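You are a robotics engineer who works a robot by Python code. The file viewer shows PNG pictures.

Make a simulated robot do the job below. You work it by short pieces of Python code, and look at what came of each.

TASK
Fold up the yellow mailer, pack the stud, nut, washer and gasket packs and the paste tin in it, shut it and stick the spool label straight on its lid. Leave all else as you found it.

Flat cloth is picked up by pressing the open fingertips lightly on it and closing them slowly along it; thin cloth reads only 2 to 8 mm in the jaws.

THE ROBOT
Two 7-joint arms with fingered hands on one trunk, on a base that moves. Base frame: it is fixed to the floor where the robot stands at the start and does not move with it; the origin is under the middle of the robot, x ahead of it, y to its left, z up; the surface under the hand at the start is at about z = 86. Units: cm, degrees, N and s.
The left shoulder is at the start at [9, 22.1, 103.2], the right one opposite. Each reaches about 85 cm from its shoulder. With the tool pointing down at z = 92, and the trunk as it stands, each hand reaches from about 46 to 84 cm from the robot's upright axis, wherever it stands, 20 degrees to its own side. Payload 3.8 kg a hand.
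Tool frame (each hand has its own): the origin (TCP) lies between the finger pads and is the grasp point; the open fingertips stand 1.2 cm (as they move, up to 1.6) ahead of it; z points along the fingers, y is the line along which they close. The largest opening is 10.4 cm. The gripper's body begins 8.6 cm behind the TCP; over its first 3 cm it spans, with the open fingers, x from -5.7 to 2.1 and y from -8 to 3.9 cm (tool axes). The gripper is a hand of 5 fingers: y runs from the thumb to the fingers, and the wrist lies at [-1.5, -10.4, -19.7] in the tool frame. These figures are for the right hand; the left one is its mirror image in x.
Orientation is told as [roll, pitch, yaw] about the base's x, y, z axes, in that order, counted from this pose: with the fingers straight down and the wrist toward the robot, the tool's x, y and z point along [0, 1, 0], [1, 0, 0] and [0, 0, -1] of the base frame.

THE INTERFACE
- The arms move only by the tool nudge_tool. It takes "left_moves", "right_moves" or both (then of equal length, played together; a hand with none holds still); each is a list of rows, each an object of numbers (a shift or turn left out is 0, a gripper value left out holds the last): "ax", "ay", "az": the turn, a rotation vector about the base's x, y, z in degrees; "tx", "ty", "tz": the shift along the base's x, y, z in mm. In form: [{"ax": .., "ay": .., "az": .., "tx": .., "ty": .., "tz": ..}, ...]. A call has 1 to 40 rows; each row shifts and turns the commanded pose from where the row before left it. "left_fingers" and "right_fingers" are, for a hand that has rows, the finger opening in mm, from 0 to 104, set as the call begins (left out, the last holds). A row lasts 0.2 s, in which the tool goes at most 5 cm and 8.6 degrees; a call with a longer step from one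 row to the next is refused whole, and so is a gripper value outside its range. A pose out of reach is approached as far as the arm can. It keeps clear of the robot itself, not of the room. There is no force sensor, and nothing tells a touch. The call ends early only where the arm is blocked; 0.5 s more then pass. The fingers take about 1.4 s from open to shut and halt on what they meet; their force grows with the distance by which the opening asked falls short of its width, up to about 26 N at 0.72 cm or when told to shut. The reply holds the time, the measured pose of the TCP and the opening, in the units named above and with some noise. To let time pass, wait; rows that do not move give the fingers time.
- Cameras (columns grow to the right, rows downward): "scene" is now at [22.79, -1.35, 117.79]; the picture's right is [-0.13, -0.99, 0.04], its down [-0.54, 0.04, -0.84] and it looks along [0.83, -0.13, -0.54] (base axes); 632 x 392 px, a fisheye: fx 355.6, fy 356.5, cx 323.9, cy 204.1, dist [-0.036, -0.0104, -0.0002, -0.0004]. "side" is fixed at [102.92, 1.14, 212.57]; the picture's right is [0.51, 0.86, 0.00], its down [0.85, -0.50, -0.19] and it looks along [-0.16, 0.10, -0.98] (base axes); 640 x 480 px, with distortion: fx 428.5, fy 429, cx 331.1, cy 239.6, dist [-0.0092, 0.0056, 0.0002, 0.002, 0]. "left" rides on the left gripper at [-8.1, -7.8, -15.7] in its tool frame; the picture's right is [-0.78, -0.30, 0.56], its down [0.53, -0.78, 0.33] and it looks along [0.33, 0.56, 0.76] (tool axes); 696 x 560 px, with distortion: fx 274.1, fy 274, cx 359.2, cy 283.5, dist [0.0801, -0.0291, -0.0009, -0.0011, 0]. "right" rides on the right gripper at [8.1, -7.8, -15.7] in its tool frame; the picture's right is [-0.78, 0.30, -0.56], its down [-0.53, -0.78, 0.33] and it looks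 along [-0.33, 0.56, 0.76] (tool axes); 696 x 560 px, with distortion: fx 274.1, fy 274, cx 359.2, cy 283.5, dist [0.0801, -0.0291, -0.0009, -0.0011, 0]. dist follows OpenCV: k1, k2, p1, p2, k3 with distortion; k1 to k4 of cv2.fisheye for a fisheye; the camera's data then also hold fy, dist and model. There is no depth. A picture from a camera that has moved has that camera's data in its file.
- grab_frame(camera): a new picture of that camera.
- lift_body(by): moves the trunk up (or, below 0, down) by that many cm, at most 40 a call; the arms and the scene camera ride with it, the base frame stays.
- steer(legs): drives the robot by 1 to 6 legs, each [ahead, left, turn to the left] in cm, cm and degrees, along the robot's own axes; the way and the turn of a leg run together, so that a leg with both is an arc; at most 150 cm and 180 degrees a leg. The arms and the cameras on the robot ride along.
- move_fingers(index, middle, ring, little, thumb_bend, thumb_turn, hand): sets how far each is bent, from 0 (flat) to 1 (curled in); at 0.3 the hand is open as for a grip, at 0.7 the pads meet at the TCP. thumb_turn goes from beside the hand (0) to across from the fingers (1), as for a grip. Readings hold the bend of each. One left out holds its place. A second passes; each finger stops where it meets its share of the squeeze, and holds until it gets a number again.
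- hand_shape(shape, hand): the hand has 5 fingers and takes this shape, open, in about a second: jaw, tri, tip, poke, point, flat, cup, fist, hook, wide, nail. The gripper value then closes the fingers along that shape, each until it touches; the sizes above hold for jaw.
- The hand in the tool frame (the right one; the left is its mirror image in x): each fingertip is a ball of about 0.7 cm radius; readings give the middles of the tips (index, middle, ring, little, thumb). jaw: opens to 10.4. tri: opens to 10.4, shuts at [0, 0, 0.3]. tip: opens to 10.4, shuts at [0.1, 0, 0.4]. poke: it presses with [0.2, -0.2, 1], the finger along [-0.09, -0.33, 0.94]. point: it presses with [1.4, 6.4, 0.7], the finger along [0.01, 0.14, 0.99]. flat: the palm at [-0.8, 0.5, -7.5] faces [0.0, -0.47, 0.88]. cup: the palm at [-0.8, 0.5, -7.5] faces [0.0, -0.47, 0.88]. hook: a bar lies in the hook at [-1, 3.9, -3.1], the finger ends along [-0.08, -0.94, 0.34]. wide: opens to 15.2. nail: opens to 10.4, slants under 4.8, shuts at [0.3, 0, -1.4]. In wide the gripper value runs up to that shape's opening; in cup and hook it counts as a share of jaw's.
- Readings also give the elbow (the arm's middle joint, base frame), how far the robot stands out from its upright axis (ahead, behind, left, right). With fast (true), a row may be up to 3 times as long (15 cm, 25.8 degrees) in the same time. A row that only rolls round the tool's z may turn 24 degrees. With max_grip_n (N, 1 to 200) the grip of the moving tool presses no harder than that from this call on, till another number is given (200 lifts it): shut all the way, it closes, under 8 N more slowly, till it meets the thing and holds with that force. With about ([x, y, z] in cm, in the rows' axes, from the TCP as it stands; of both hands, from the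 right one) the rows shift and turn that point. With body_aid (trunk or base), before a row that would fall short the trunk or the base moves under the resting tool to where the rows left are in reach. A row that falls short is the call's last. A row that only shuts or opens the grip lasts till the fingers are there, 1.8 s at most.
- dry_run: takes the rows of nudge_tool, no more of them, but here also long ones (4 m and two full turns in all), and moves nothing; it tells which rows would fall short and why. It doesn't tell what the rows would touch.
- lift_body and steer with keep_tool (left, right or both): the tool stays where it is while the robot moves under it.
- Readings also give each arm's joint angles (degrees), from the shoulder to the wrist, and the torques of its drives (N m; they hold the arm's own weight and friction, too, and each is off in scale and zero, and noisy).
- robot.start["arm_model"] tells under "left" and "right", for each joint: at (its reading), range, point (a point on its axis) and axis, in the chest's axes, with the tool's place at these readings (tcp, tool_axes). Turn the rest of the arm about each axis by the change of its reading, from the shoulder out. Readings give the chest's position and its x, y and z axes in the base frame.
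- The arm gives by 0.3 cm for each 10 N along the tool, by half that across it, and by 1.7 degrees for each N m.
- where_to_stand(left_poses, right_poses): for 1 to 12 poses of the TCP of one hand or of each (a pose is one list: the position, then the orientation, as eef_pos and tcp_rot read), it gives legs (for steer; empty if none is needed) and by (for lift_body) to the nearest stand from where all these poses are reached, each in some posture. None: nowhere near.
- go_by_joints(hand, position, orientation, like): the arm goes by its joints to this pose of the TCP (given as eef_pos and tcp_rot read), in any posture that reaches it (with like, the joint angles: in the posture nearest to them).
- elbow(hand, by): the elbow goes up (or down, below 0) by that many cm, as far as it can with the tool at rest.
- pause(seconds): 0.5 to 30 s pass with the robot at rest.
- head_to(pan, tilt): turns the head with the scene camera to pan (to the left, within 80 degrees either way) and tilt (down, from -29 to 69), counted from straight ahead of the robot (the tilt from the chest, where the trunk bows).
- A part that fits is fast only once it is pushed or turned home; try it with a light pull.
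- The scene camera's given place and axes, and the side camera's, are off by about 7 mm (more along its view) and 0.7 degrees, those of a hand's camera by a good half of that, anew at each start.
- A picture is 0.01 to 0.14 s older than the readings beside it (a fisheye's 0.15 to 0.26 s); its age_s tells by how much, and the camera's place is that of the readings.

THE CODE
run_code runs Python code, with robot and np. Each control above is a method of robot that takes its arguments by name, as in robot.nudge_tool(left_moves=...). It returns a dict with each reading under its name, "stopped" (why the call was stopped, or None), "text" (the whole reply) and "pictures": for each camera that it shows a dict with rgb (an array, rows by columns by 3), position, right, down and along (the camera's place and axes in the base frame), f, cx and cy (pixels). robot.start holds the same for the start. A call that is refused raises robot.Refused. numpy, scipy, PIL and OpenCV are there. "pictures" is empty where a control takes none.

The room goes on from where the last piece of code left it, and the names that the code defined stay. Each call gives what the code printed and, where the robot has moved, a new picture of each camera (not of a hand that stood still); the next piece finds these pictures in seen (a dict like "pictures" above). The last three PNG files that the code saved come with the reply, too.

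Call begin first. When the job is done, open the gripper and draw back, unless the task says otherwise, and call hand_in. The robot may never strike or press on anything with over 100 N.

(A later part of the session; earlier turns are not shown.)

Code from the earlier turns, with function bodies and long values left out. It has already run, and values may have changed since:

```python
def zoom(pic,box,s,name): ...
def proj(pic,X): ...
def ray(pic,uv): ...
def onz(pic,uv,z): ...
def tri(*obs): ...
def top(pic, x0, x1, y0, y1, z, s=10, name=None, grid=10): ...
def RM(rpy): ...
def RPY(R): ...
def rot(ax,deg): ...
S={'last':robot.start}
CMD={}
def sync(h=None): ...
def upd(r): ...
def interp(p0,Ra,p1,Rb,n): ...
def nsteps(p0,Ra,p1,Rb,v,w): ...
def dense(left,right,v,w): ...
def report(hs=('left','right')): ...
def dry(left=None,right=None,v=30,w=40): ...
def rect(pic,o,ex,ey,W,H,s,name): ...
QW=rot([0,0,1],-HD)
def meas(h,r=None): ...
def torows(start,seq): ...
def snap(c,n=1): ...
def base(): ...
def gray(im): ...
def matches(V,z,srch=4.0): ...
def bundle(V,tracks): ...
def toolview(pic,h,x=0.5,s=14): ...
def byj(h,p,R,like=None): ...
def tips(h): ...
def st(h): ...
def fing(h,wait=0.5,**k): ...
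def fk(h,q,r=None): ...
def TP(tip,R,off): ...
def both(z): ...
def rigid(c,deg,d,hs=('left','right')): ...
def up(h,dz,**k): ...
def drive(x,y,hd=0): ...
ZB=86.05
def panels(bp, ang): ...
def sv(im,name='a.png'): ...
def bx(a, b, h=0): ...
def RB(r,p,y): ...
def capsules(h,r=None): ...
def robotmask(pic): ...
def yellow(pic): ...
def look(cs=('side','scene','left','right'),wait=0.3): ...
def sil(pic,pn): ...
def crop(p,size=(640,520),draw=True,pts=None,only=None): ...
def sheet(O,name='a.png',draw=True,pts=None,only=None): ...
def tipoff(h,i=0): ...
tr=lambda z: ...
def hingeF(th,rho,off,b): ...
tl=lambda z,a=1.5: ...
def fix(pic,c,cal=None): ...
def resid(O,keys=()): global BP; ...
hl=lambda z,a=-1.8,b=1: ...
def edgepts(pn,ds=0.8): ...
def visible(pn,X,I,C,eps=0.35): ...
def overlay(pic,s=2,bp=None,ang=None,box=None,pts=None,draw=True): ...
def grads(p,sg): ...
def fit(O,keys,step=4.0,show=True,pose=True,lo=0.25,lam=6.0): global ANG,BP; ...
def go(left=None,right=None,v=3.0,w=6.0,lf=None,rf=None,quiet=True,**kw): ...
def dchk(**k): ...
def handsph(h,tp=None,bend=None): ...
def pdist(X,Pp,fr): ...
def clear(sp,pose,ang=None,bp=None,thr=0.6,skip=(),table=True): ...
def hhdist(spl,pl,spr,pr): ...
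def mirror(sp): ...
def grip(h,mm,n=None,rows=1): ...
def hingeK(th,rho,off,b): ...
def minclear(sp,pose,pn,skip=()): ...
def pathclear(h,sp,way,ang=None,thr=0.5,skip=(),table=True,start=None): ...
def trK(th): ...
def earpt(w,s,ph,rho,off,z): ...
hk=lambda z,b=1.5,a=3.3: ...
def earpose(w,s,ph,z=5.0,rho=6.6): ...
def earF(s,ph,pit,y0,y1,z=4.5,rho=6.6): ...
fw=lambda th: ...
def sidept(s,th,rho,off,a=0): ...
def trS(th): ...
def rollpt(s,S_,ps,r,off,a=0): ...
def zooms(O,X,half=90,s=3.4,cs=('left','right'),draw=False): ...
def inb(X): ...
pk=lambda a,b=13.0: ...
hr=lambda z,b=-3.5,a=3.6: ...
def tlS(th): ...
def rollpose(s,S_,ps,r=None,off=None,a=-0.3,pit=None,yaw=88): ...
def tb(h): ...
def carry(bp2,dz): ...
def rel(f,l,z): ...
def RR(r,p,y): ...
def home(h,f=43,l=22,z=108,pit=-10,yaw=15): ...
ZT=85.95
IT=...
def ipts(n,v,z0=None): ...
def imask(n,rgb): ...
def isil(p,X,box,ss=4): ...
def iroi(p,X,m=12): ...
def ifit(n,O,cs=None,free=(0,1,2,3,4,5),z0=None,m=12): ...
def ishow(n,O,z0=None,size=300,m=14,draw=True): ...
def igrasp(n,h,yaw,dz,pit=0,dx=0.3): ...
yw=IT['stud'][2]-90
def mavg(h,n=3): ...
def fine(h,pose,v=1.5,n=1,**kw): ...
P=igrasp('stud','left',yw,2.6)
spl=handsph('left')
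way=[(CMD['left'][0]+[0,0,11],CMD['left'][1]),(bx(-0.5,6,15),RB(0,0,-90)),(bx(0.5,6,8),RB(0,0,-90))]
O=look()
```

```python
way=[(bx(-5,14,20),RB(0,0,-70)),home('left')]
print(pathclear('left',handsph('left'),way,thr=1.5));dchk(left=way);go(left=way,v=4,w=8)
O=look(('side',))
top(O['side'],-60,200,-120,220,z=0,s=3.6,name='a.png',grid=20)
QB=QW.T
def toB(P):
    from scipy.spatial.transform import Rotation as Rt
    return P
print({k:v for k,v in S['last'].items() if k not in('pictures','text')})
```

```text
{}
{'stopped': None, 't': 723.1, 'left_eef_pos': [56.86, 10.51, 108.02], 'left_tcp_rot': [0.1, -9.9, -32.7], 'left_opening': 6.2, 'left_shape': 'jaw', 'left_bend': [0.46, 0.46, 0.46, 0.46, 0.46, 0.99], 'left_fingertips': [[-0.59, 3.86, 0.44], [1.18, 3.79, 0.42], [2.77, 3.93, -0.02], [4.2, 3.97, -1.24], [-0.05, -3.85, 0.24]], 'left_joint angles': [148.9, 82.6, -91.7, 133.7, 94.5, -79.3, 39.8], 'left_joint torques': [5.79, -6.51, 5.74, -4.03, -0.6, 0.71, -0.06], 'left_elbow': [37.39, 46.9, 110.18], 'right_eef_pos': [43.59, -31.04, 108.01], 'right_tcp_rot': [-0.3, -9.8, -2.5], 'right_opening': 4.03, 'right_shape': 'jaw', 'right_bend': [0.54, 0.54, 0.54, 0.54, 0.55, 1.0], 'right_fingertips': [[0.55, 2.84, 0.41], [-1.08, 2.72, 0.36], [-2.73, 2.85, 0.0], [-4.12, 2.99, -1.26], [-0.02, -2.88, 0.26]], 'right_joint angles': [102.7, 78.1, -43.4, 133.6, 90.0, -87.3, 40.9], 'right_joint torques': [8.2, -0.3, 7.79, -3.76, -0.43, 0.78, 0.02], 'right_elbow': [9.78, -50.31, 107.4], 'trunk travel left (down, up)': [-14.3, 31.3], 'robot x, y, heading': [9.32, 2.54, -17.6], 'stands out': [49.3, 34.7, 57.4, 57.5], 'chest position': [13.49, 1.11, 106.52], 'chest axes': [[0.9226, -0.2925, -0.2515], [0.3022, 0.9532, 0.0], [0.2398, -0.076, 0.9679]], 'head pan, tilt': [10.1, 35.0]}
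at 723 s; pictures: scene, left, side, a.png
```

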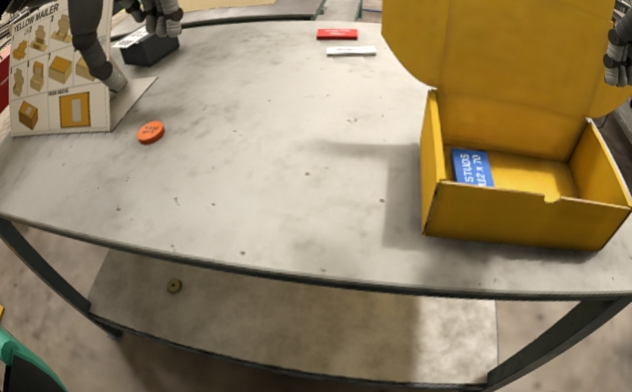

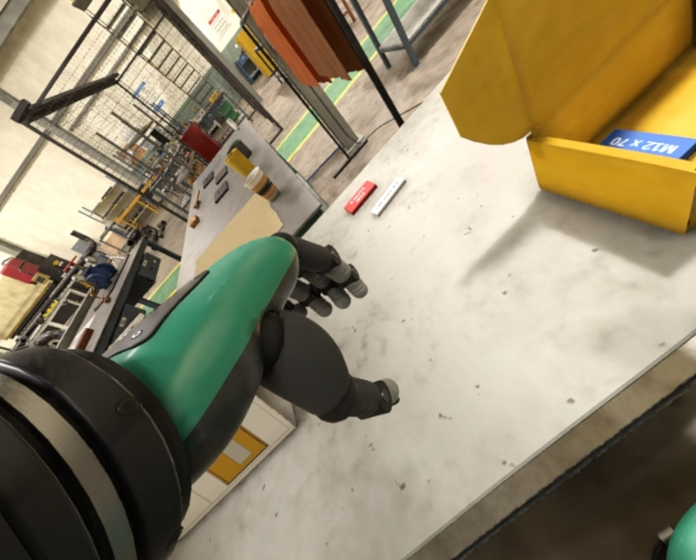

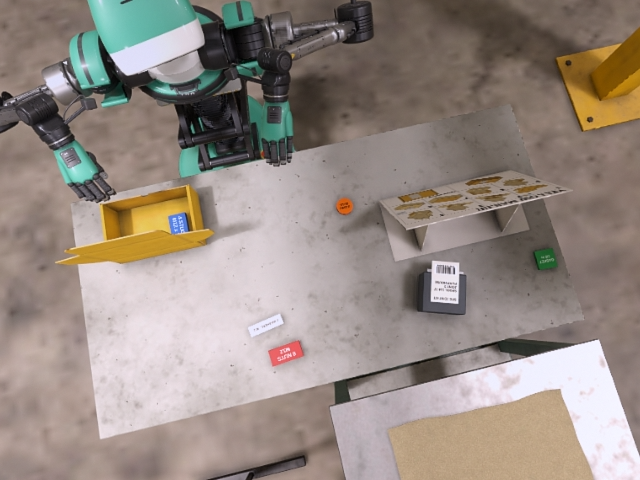

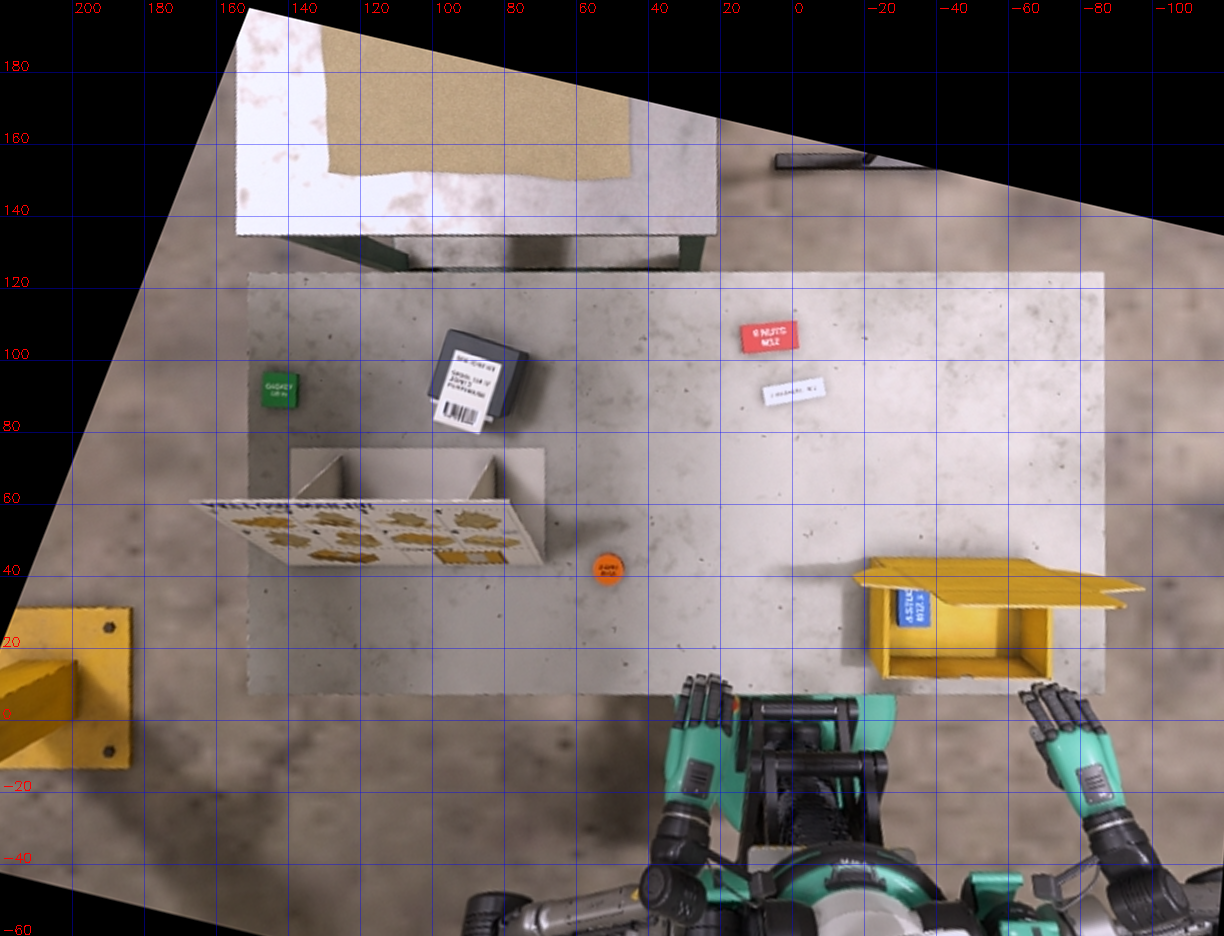

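```python
def poseB(P): return [float(x) for x in QW.T@np.array(P[0],float)]+[float(x) for x in RPY(QW.T@P[1])]
def wts(**k):
    r=robot.where_to_stand(**{h+'_poses':[poseB(P) for P in v] for h,v in k.items()})
    return r
for h in ('left','right'):
    for n in ('nut','wash'):
        yw=IT[n][2]-90
        r=wts(**{h:[igrasp(n,h,yw,1.3),igrasp(n,h,yw,6)]});print(h,n,r['text'][:300])
```

```text
left nut legs: None
by: None
left wash legs: [[0.0, 0.0, -60.0]]
by: 0.0
right nut legs: None
by: None
right wash legs: [[0.0, 7.5, 0.0], [0.0, 0.0, 60.0]]
by: 0.0
at 723 s; pictures: scene, side
```

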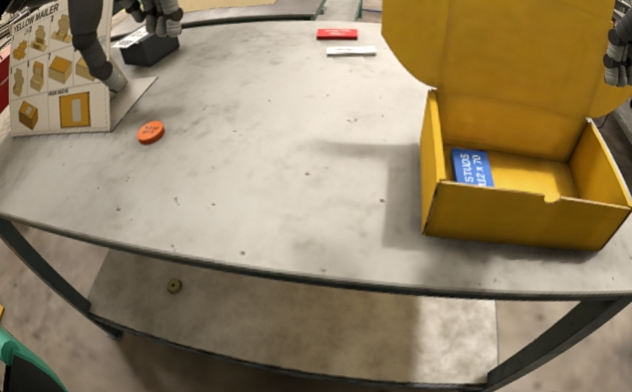

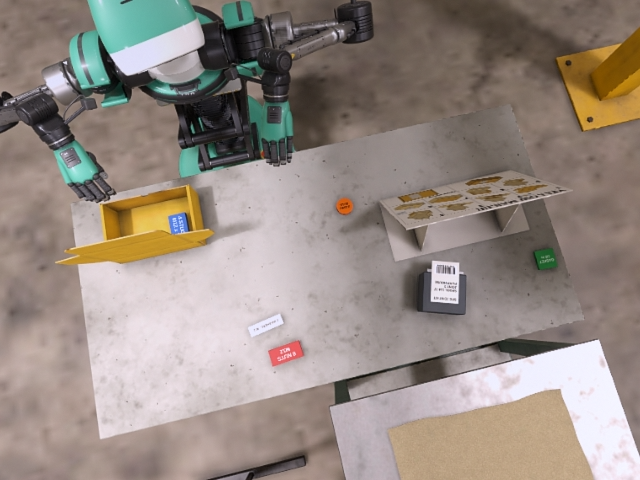

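```python
drive(0,12,0)
drive(0,12,-65)
upd(robot.head_to(pan=60,tilt=25))
O=look(('side','scene'))
top(O['side'],-50,120,-70,100,z=22,s=6,name='a.png',grid=10)
print(S['last']['stands out']);report()
```

```text
base [ 0.02 12.21  0.  ] [49.2, 37.2, 57.4, 57.4]
base [  0.3   11.99 -64.6 ] [49.3, 33.6, 57.4, 57.5]
[49.3, 33.6, 57.4, 57.5]
left pos [ 38.25 -17.11 107.95] rpy [  0.1  -9.9 -79.7] err [-0.01  0.03  0.  ] ang 0.1 open 6.2 q [148.9, 82.6, -91.7, 133.6, 94.6, -79.3, 39.8]
right pos [ -1.1  -35.99 108.06] rpy [ -0.4  -9.8 -49.5] err [ 0.01 -0.01  0.  ] ang 0.0 open 4.03 q [102.7, 78.1, -43.4, 133.6, 90.0, -87.3, 40.9]
at 730 s; pictures: scene, right, left, side, a.png
```

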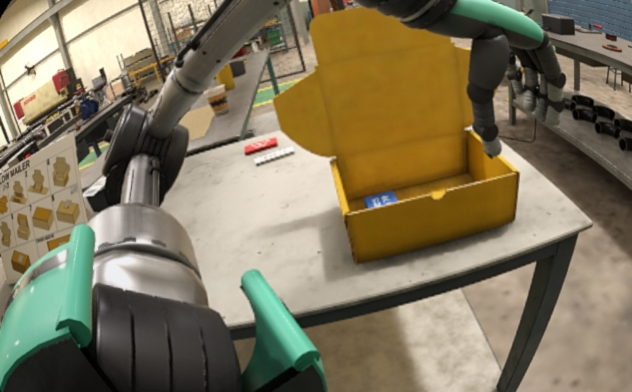

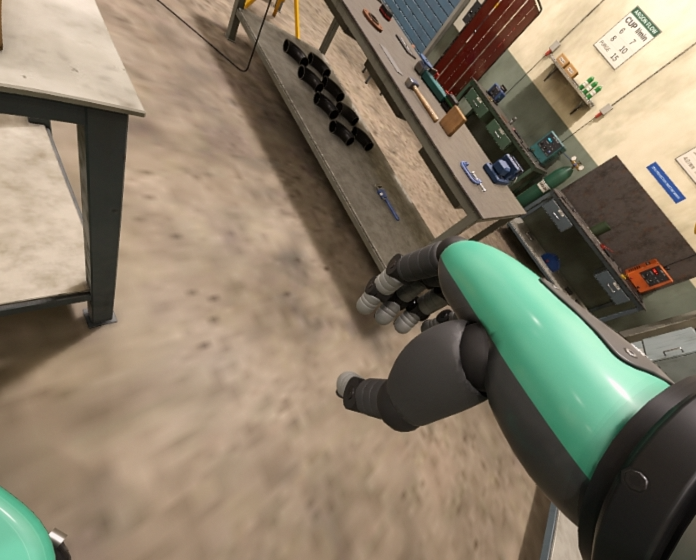

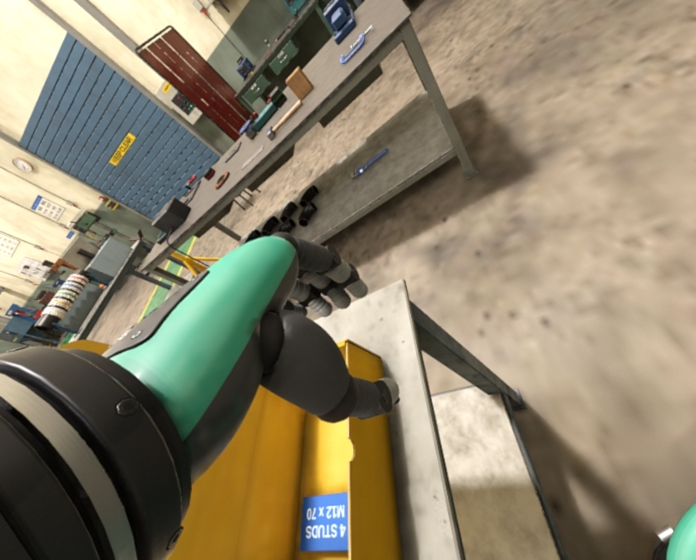

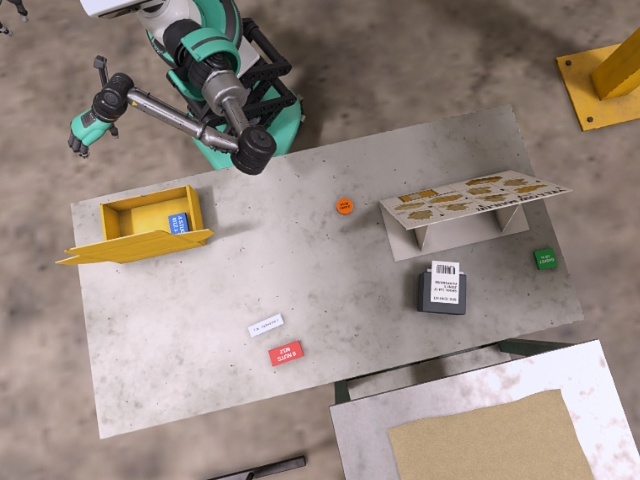

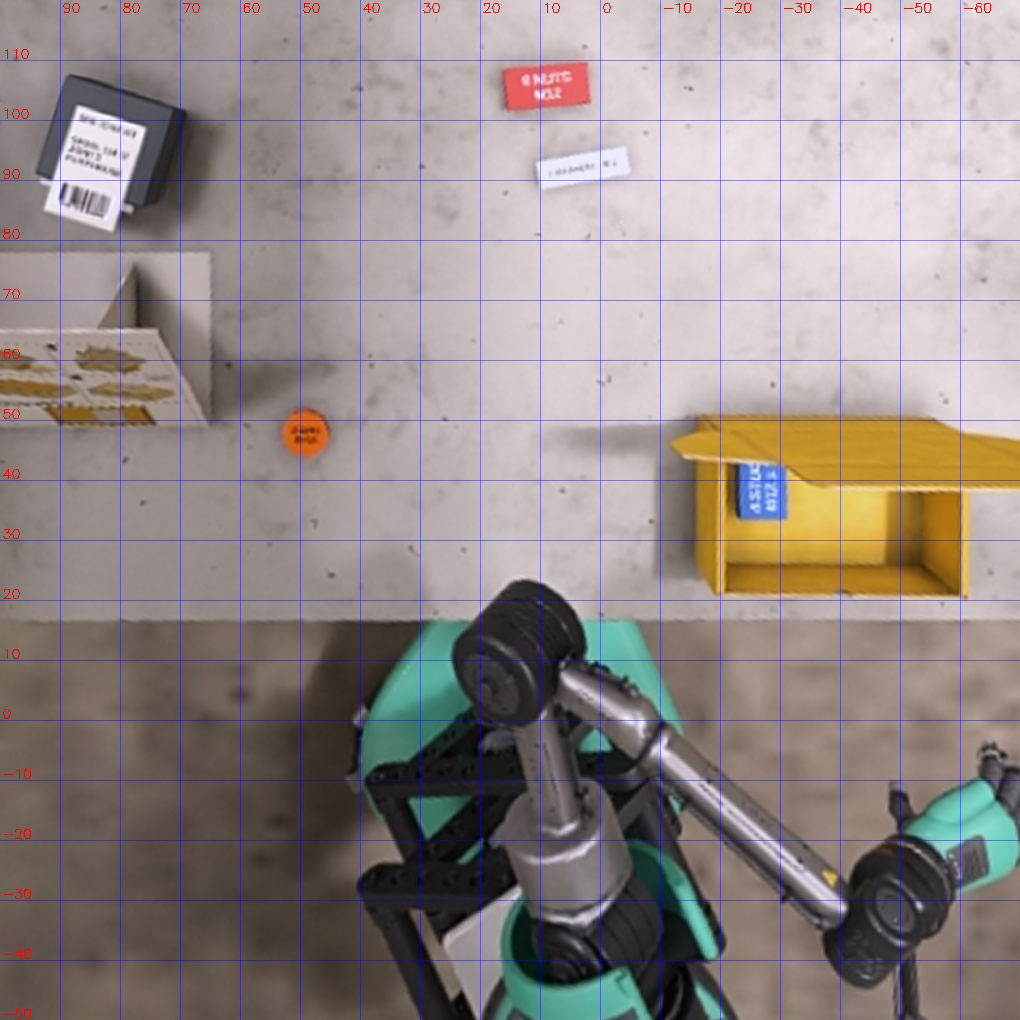

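```python
def arm(h):
    _,_,pts,_=fk(h,S['last'][h+'_joint angles']);print(h,'shoulder',pts[1].round(1),'elbow',(QW@np.array(S['last'][h+'_elbow'])).round(1),'wrist',pts[5].round(1))
arm('left')
way=[(np.array([50,0,108.]),RM([0,-10,-50])),(np.array([60,18,106.]),RM([0,-10,-15])),(np.array([72,20,100.]),RM([0,-5,5]))]
print(pathclear('left',handsph('left'),way,thr=3));print(dry(left=way))
for w_ in way:
    go(left=w_,v=4,w=8);arm('left')
report(['left'])
```

```text
left shoulder [ 23.5  14.1 105.6] elbow [ 51.5  21.7 110. ] wrist [ 37.3  -3.4 125.7]
{}
every row is in reach
left fingertips at the last pose, as now bent (base frame): [[78.2, -4.1, 99.9], [78.6, -2.4, 99.9], [79.0, -0.8, 100.4], [79.3, 0.6, 101.6], [70.9, -1.8, 99.4]]
left shoulder [ 23.3  14.3 105.9] elbow [ 45.9  32.7 100.6] wrist [ 42.1  11.6 125.7]
left shoulder [ 23.5  14.  105.4] elbow [35.1 40.1 98.1] wrist [ 47.2  22.9 123.7]
left shoulder [ 23.4  14.  105.4] elbow [ 38.9  38.8 101.2] wrist [ 59.8  20.4 118.8]
left pos [ 71.93  19.93 100.17] rpy [-0.1 -4.9  5. ] err [-0.07 -0.07  0.17] ang 0.1 open 6.2 q [123.1, 129.0, -73.9, 113.1, 59.0, -93.1, 41.9]
at 736 s; pictures: scene, left, side
```

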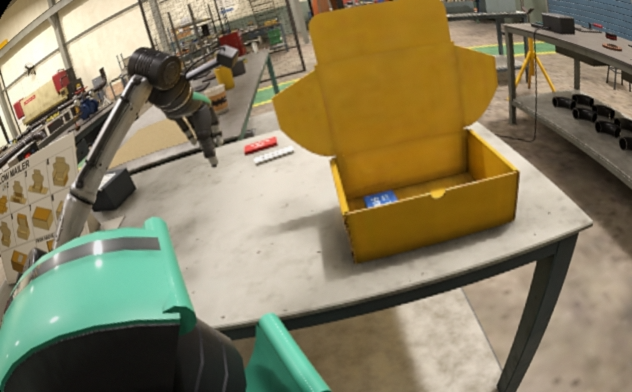

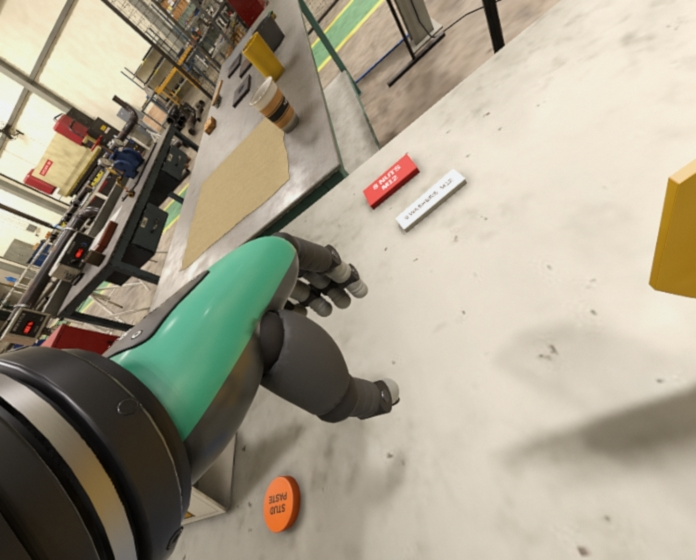

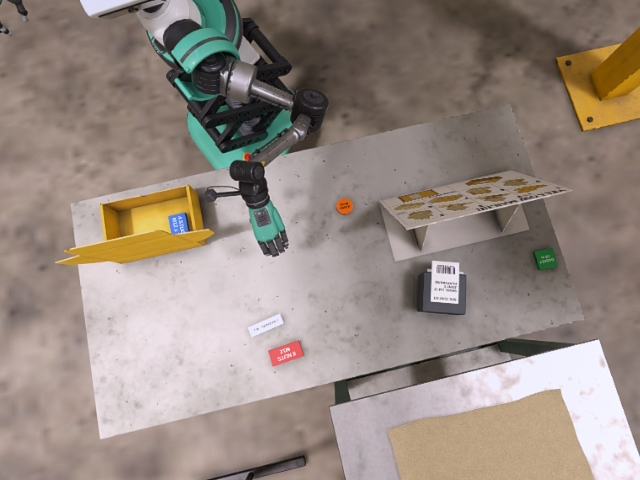

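```python
go(left=(np.array([72,25,100.]),RM([0,-5,5])))
drive(12,12,base()[2]);arm('left')
O=look();resid(O,[])
for n in ('wash','nut'):
    yw=IT[n][2]-90
    print(n,dry(left=[igrasp(n,'left',yw,8),igrasp(n,'left',yw,1.2)]).split('\n')[0])
sheet(O)
```

```text
base [ 11.88  11.81 -64.8 ] [48.7, 35.4, 77.2, 57.7]
left shoulder [ 34.9  14.1 105.5] elbow [ 48.4  39.7 100.6] wrist [ 71.2  25.4 118.9]
BP [ 58.46 -12.7   -1.05] {'F': 90.5, 'K': 85.0, 'L': 2.2, 'Kr': 90, 'T': 0, 'Fr': 90, 'Sr': 88.0, 'Ir': 180, 'Kl': 91.0, 'Fl': 93.5, 'Sl': 88.8, 'Il': 180}
BP [ 58.69 -12.85  -0.64] {'F': 90.5, 'K': 85.0, 'L': 2.2, 'Kr': 90, 'T': 0, 'Fr': 90, 'Sr': 88.0, 'Ir': 180, 'Kl': 91.0, 'Fl': 93.5, 'Sl': 88.8, 'Il': 180}
wash every row is in reach
nut every row is in reach
at 738 s; pictures: scene, right, left, side, a.png
```

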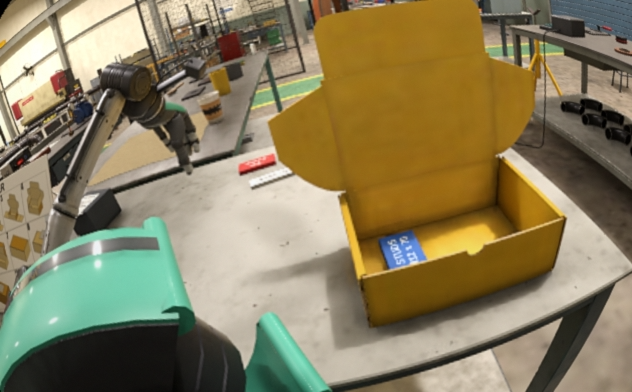

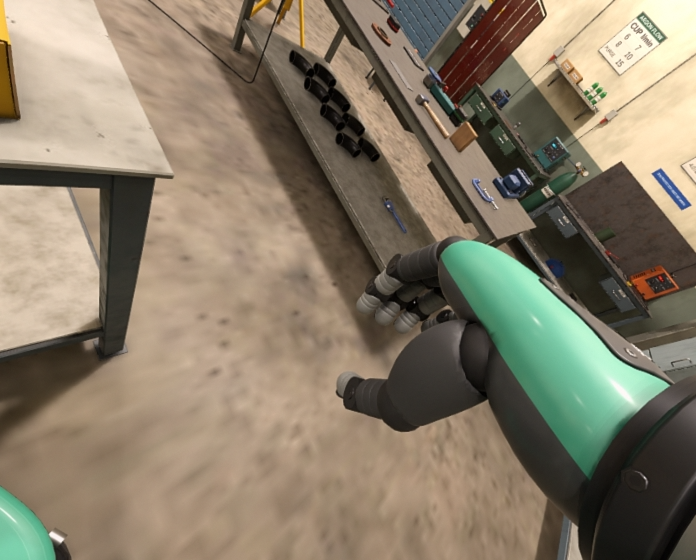

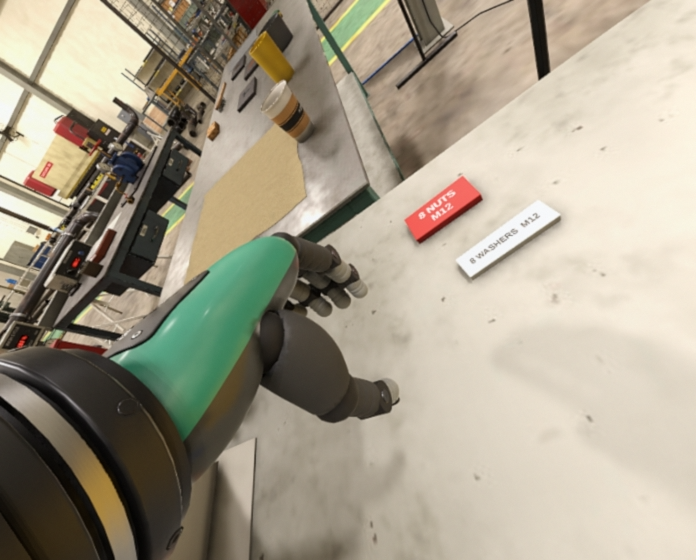

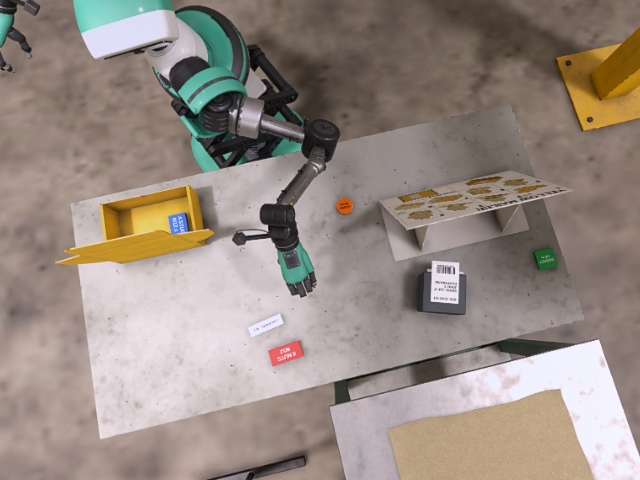

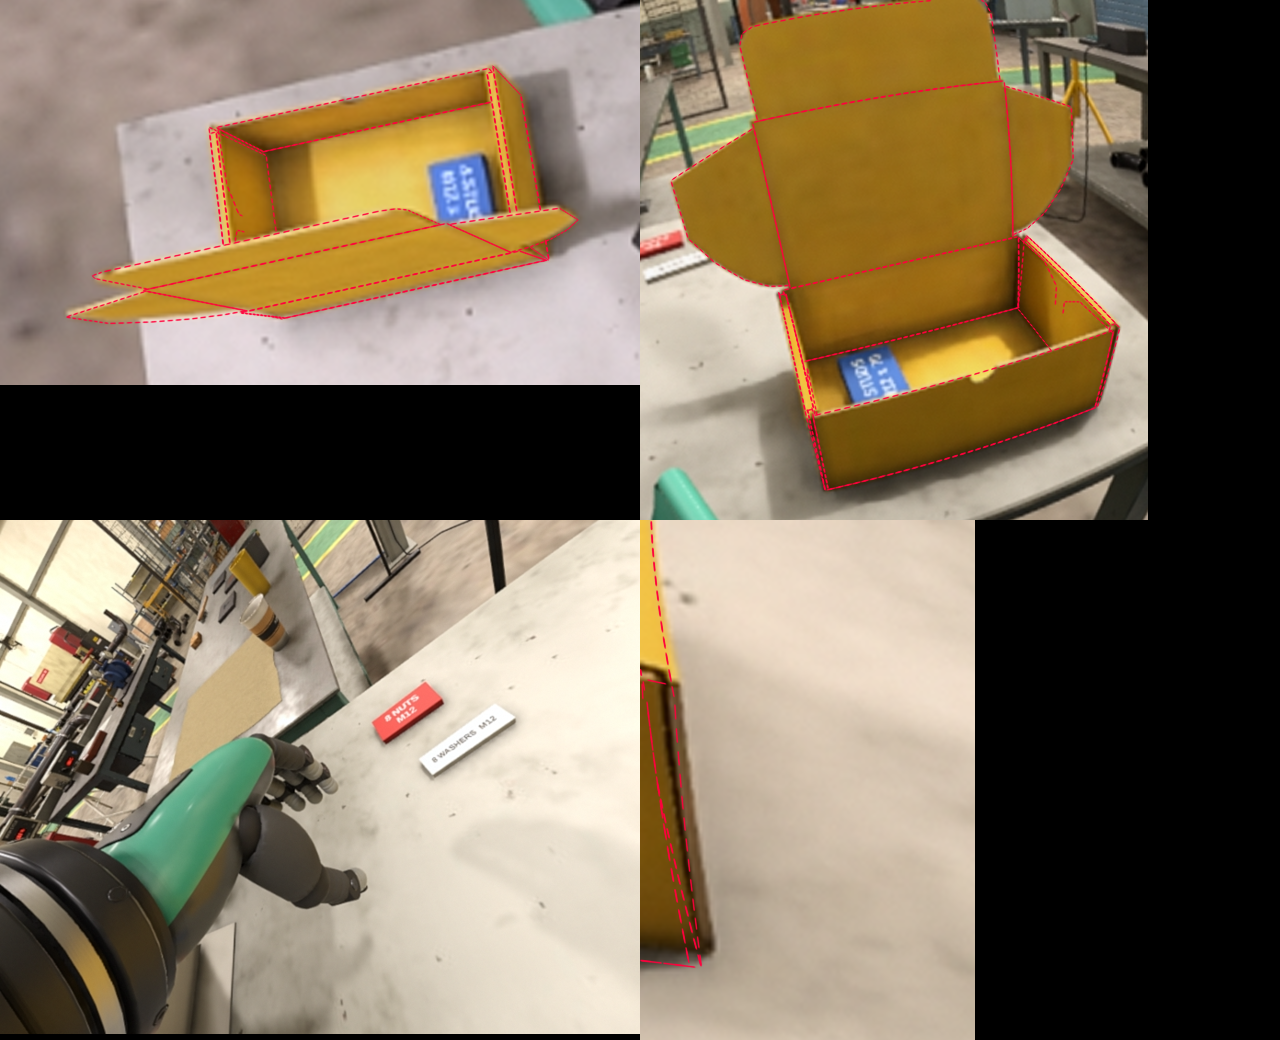

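```python
yw=IT['nut'][2]-90
P=igrasp('nut','left',yw,7);P1=(P[0]+[-4,5,0],P[1])
go(left=P1,v=3.5,lf=66)
O1=look(('side','left'));ifit('nut',O1,cs=('left','side'),m=14)
go(left=igrasp('nut','left',IT['nut'][2]-90,5),v=2)
O=look(('left',));O['left1']=O1['left']
sv(np.vstack([ishow('nut',O,size=500,m=30),ishow('wash',O,size=500,m=30)]),'a.png');arm('left');report(['left'])
```

```text
nut [103.06, 17.24, 95.88, 9.17, 4.48, 1.28] loss 23.65 2
left shoulder [ 35.3  14.2 105.5] elbow [ 61.9  26.7 105.3] wrist [ 93.1  17.5 110.5]
left pos [103.52  16.89  90.66] rpy [0.1 0.2 5.6] err [ 0.43 -0.05 -0.29] ang 0.4 open 6.59 q [115.3, 95.6, -88.2, 53.2, 64.2, -66.5, 29.4]
at 742 s; pictures: scene, left, side, a.png
```

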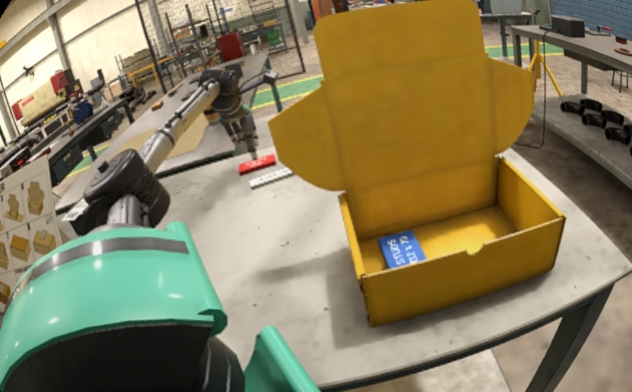

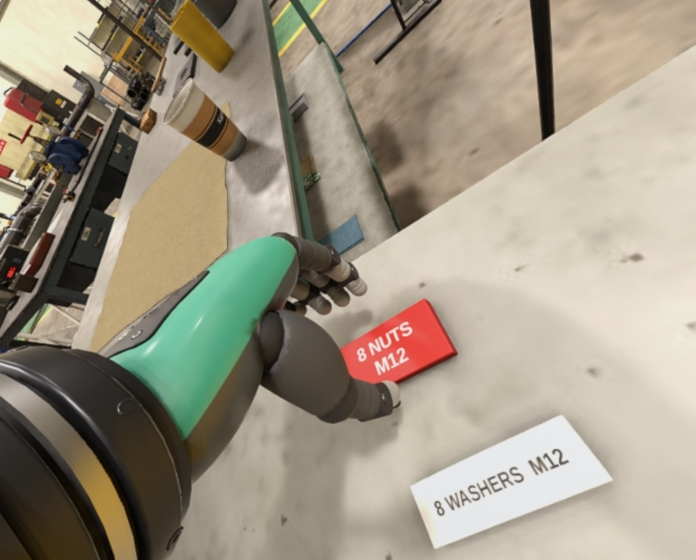

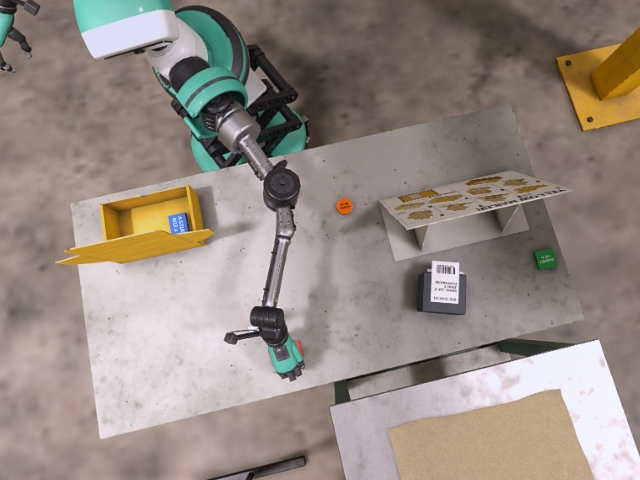

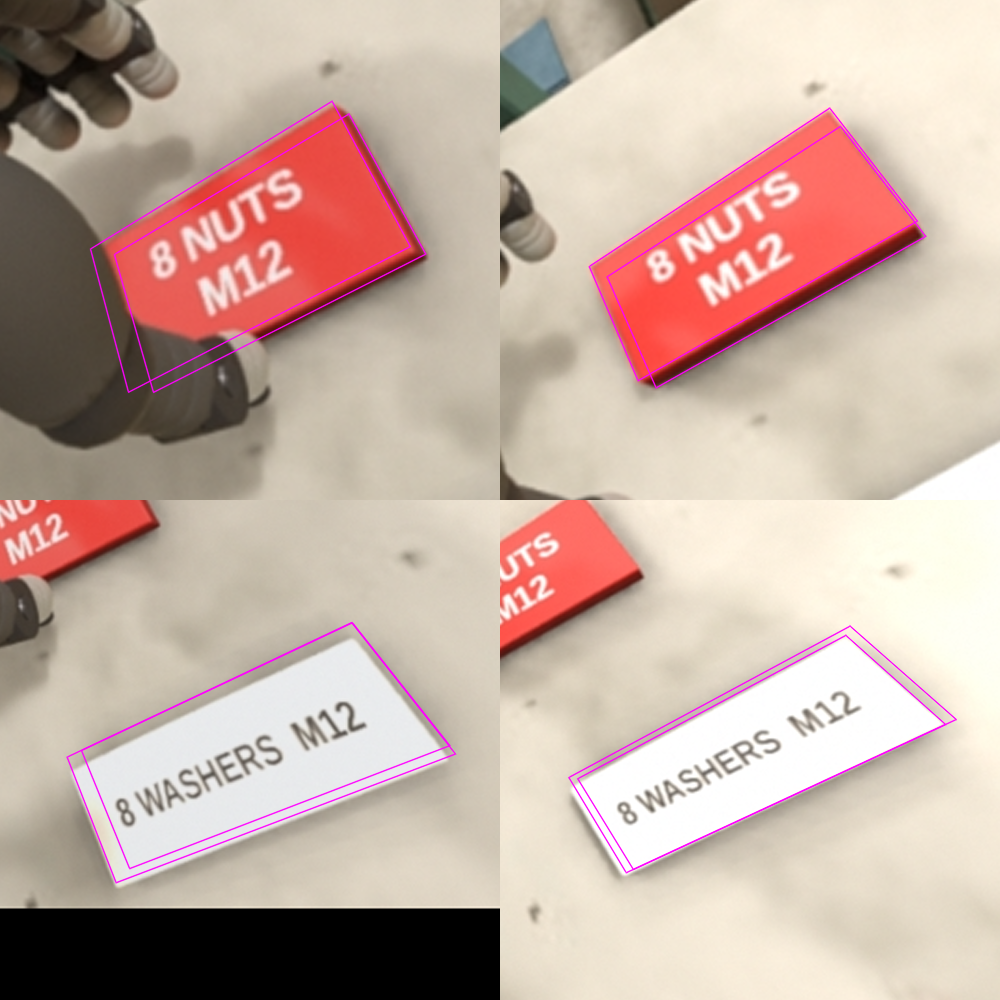

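```python
IT['wash']=[94.1,13.25,99.3,9.9,3.05,0.9]
yw=IT['nut'][2]-90
P=igrasp('nut','left',yw,2.6);d=fine('left',P)
go(left=(CMD['left'][0]-[0,0,1.3],P[1]),v=0.6)
print(mavg('left',2)-[0,0,ZT]);report(['left'])
grip('left',50,n=18,rows=2);grip('left',25,rows=4)
go(left=(CMD['left'][0]+[0,0,3],P[1]),v=0.8)
O=look(('side','scene','left'));sv(ishow('nut',O,size=400,m=40,draw=False),'a.png');report(['left'])
```

```text
left pos [103.14  17.01  88.49] rpy [0.1 0.1 5.6] err [ 0.55  0.1  -0.24] ang 0.3 open 6.59 q [112.8, 97.6, -90.7, 56.2, 66.1, -63.5, 32.2]
fine err [ 0.07  0.04 -0.07]
[102.86  16.95   1.24]
left pos [102.86  16.96  87.19] rpy [0.1 0.1 5.6] err [ 0.27  0.05 -0.24] ang 0.3 open 6.55 q [111.6, 98.1, -92.2, 56.8, 67.2, -61.4, 33.4]
left open 4.58 [0.53, 0.53, 0.54, 0.57, 0.51, 1.0] [[-0.68, 2.9, 0.45], [1.09, 2.92, 0.33], [2.78, 2.75, 0.07], [4.2, 2.61, -1.19], [-0.11, -3.1, 0.31]]
left open 3.93 [0.54, 0.54, 0.55, 0.59, 0.55, 1.0] [[-0.63, 2.78, 0.41], [1.09, 2.85, 0.46], [2.8, 2.67, 0.01], [4.34, 2.46, -1.19], [-0.09, -2.85, 0.36]]
left pos [102.89  17.03  90.12] rpy [0.1 0.2 5.6] err [ 0.3   0.12 -0.31] ang 0.4 open 3.9 q [112.9, 97.5, -87.3, 56.4, 64.6, -66.2, 31.2]
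at 753 s; pictures: scene, left, side, a.png
```

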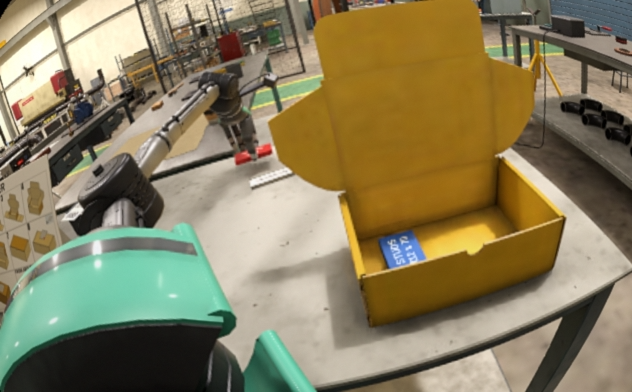

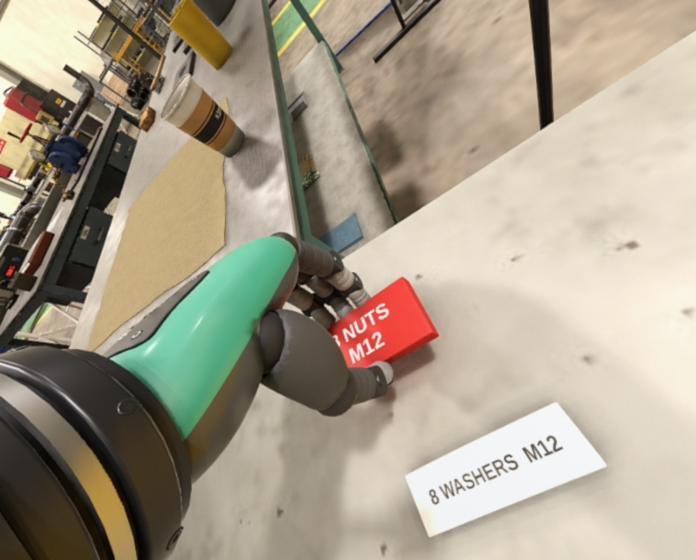

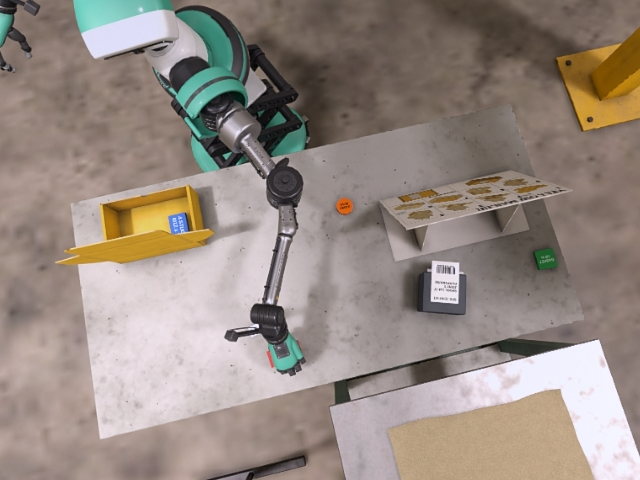

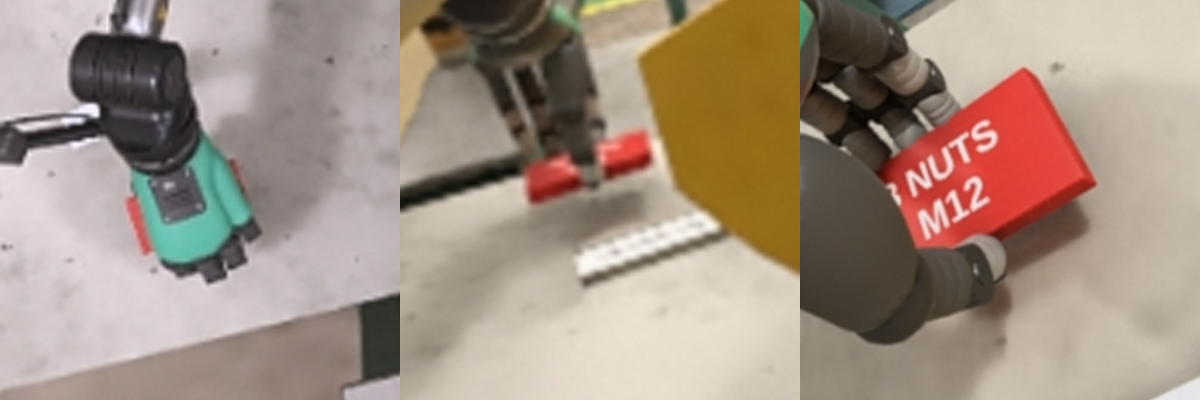

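```python
go(left=[(np.array([100,19,96.]),RM([0,0,5])),(np.array([84,26,100.]),RM([0,0,5]))],v=3)
drive(1,10,base()[2]);arm('left')
spl=handsph('left')
way=[(np.array([60,20,104.]),RM([0,0,-20])),(np.array([54,4,104.]),RM([0,0,-60])),(bx(-2,-3,16),RB(0,0,-85))]
print(pathclear('left',spl,way,thr=2.5));dchk(left=way+[(bx(1.0,-6,10),RB(0,0,-90)),(bx(1.3,-6,1.4),RB(0,0,-90))])
for w_ in way:
    go(left=w_,v=3,w=6);arm('left')
O=look();resid(O,[]);sheet(O);report(['left'])
```

```text
base [  1.04  10.48 -64.7 ] [48.9, 33.1, 78.3, 57.6]
left shoulder [ 24.1  12.  105.3] elbow [ 39.2  37.  100.6] wrist [ 62.7  24.6 119.6]
{}
left shoulder [ 24.3  12.1 105. ] elbow [35.3 37.9 97.3] wrist [ 50.7  25.1 123.6]
left shoulder [ 24.1  12.2 105.4] elbow [ 41.6  35.6 100.3] wrist [ 50.2  14.  123.7]
left shoulder [ 24.3  12.  105.2] elbow [ 51.4  23.3 106.6] wrist [ 57.3  -5.3 121.7]
BP [ 58.61 -12.7   -0.6 ] {'F': 90.5, 'K': 85.0, 'L': 2.2, 'Kr': 90, 'T': 0, 'Fr': 90, 'Sr': 88.0, 'Ir': 180, 'Kl': 91.0, 'Fl': 93.5, 'Sl': 88.8, 'Il': 180}
BP [ 58.31 -12.7   -1.05] {'F': 90.5, 'K': 85.0, 'L': 2.2, 'Kr': 90, 'T': 0, 'Fr': 90, 'Sr': 88.0, 'Ir': 180, 'Kl': 91.0, 'Fl': 93.5, 'Sl': 88.8, 'Il': 180}
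left pos [ 56.45 -15.48 101.84] rpy [  0.    0.  -85.9] err [ 0.04  0.18 -0.21] ang 0.2 open 3.86 q [118.2, 92.6, -74.7, 109.5, 101.0, -80.1, -2.1]
at 763 s; pictures: scene, right, left, side, a.png
```

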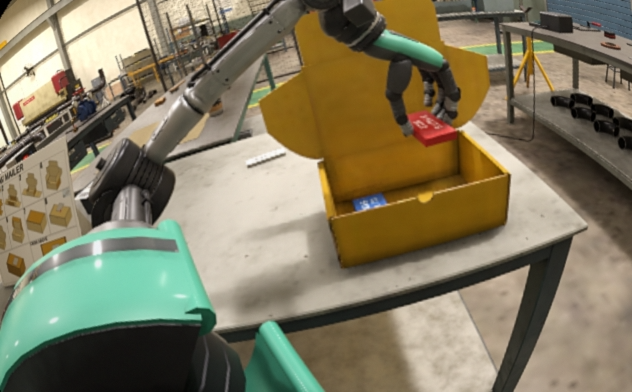

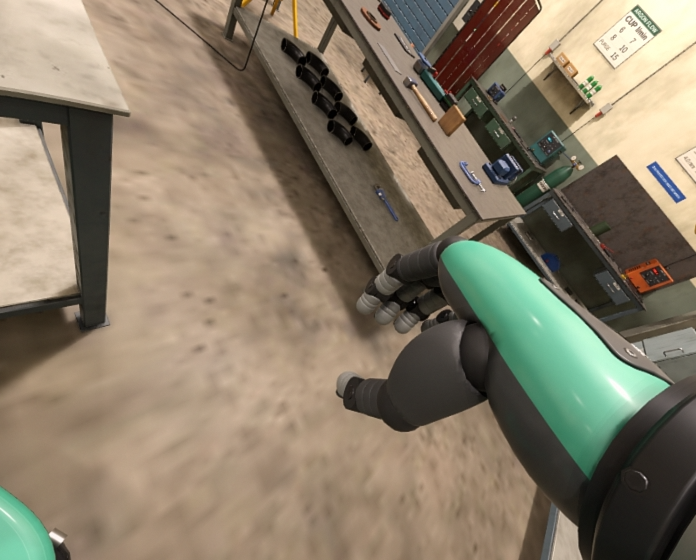

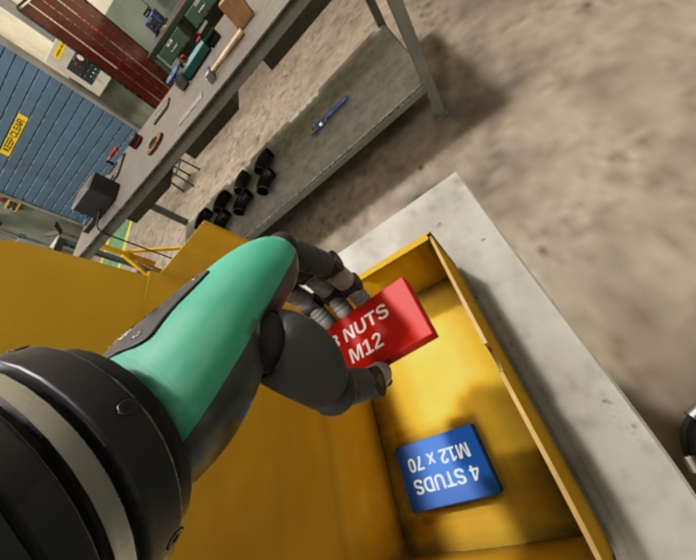

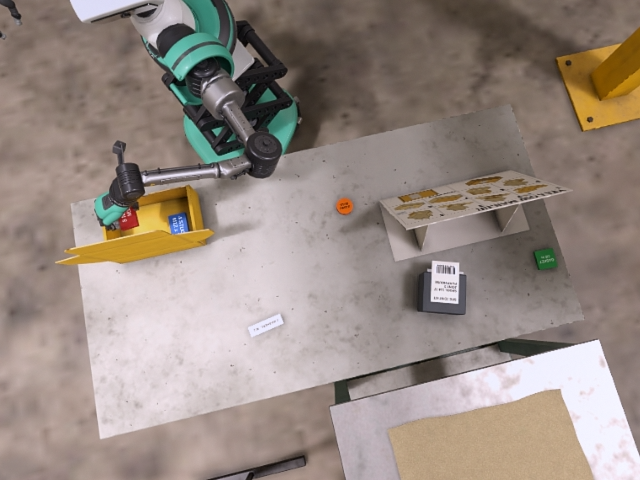

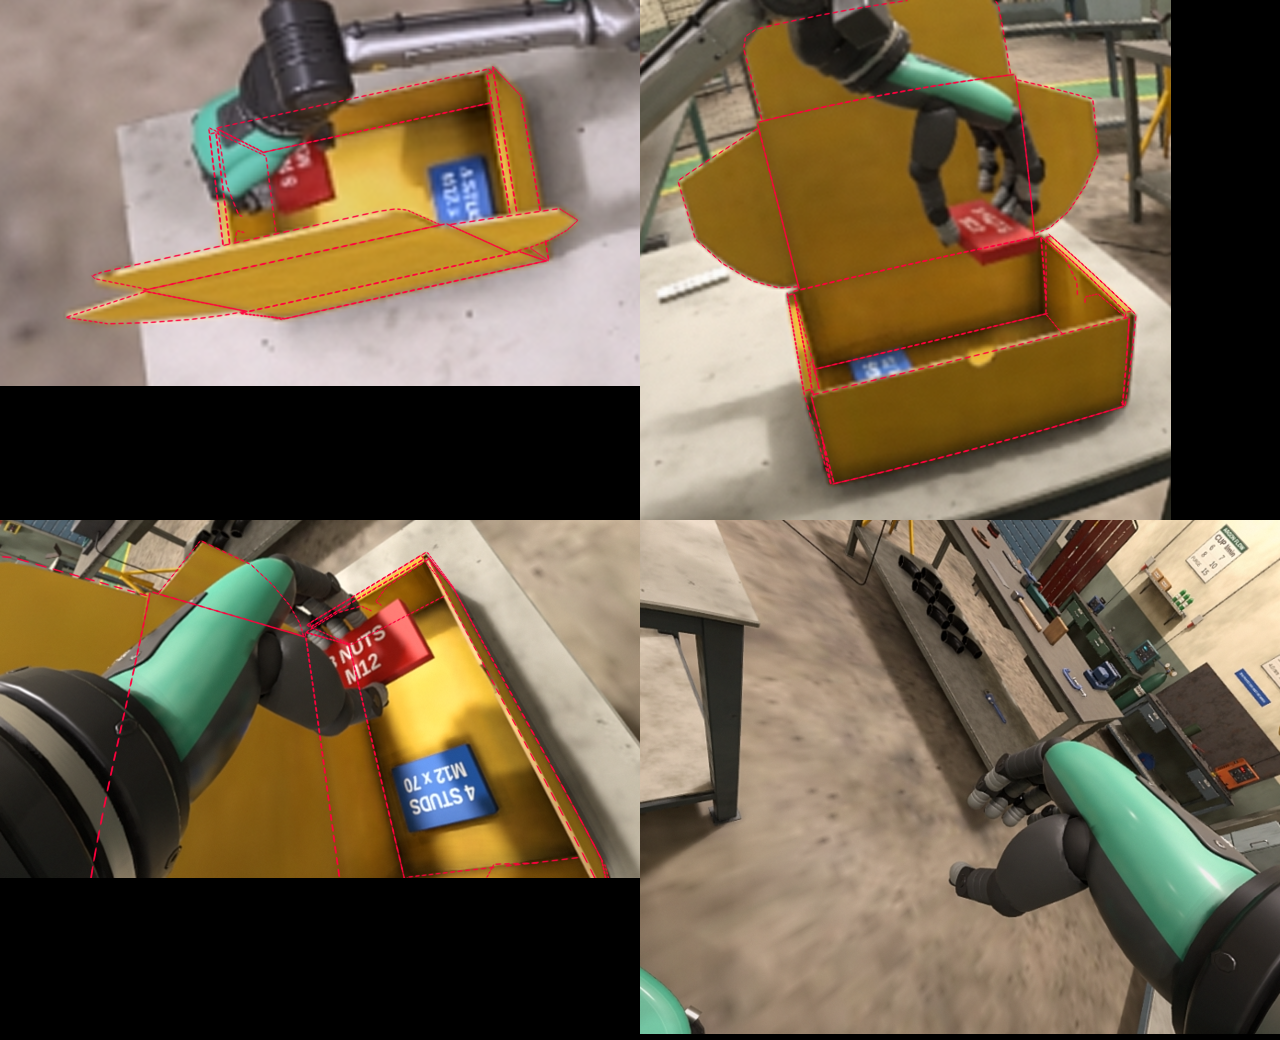

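```python
way=[(bx(1.0,-6.4,11),RB(0,0,-90)),(bx(1.2,-6.4,1.5),RB(0,0,-90))]
print(pathclear('left',spl,way,thr=1.3,skip=('base',),table=False))
go(left=way[0],v=2.5);go(left=way[1],v=1.3)
print(inb(mavg('left',1)))
grip('left',46,rows=2);grip('left',56,rows=2)
go(left=[(bx(1.0,-6.2,9),RB(0,0,-90)),(bx(-2,-3,16),RB(0,0,-85))],v=2)
O=look();fit(O,[],show=False)
IT['nut'][:3]=[*bx(1.5,-6.4)[:2],0];sheet(O)
for w_ in [(np.array([54,4,104.]),RM([0,0,-60])),(np.array([60,20,104.]),RM([0,0,-20])),(np.array([72,26,100.]),RM([0,0,5]))]: go(left=w_,v=4,w=8)
drive(9,11,base()[2]);arm('left')
yw=IT['wash'][2]-90
P=igrasp('wash','left',yw,7);P1=(P[0]+[-3,5,0],P[1])
dchk(left=[P1,P]);go(left=P1,v=3.5,lf=50)
O1=look(('side','left'))
sv(ishow('wash',O1,size=500,m=30),'b.png')
```

```text
{}
[ 1.33 -6.11  1.41]
left open 4.65 [0.52, 0.52, 0.52, 0.56, 0.52, 1.0] [[-0.58, 3.05, 0.43], [1.08, 3.06, 0.27], [2.69, 3.05, 0.13], [4.35, 2.74, -1.2], [-0.07, -3.14, 0.29]]
left open 5.85 [0.48, 0.45, 0.49, 0.48, 0.48, 1.0] [[-0.62, 3.51, 0.4], [1.13, 3.97, 0.4], [2.69, 3.43, 0.14], [4.31, 3.75, -1.24], [0.0, -3.51, 0.29]]
BP [ 58.61 -13.71  -0.82] {'F': 90.5, 'K': 85.0, 'L': 2.2, 'Kr': 90, 'T': 0, 'Fr': 90, 'Sr': 88.0, 'Ir': 180, 'Kl': 91.0, 'Fl': 93.5, 'Sl': 88.8, 'Il': 180}
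base [  8.87  10.86 -64.4 ] [48.8, 34.8, 78.3, 57.6]
left shoulder [ 32.   12.6 105.1] elbow [ 43.5  39.6 103.7] wrist [ 69.3  27.2 119.8]
at 781 s; pictures: scene, right, left, side, a.png, b.png
```

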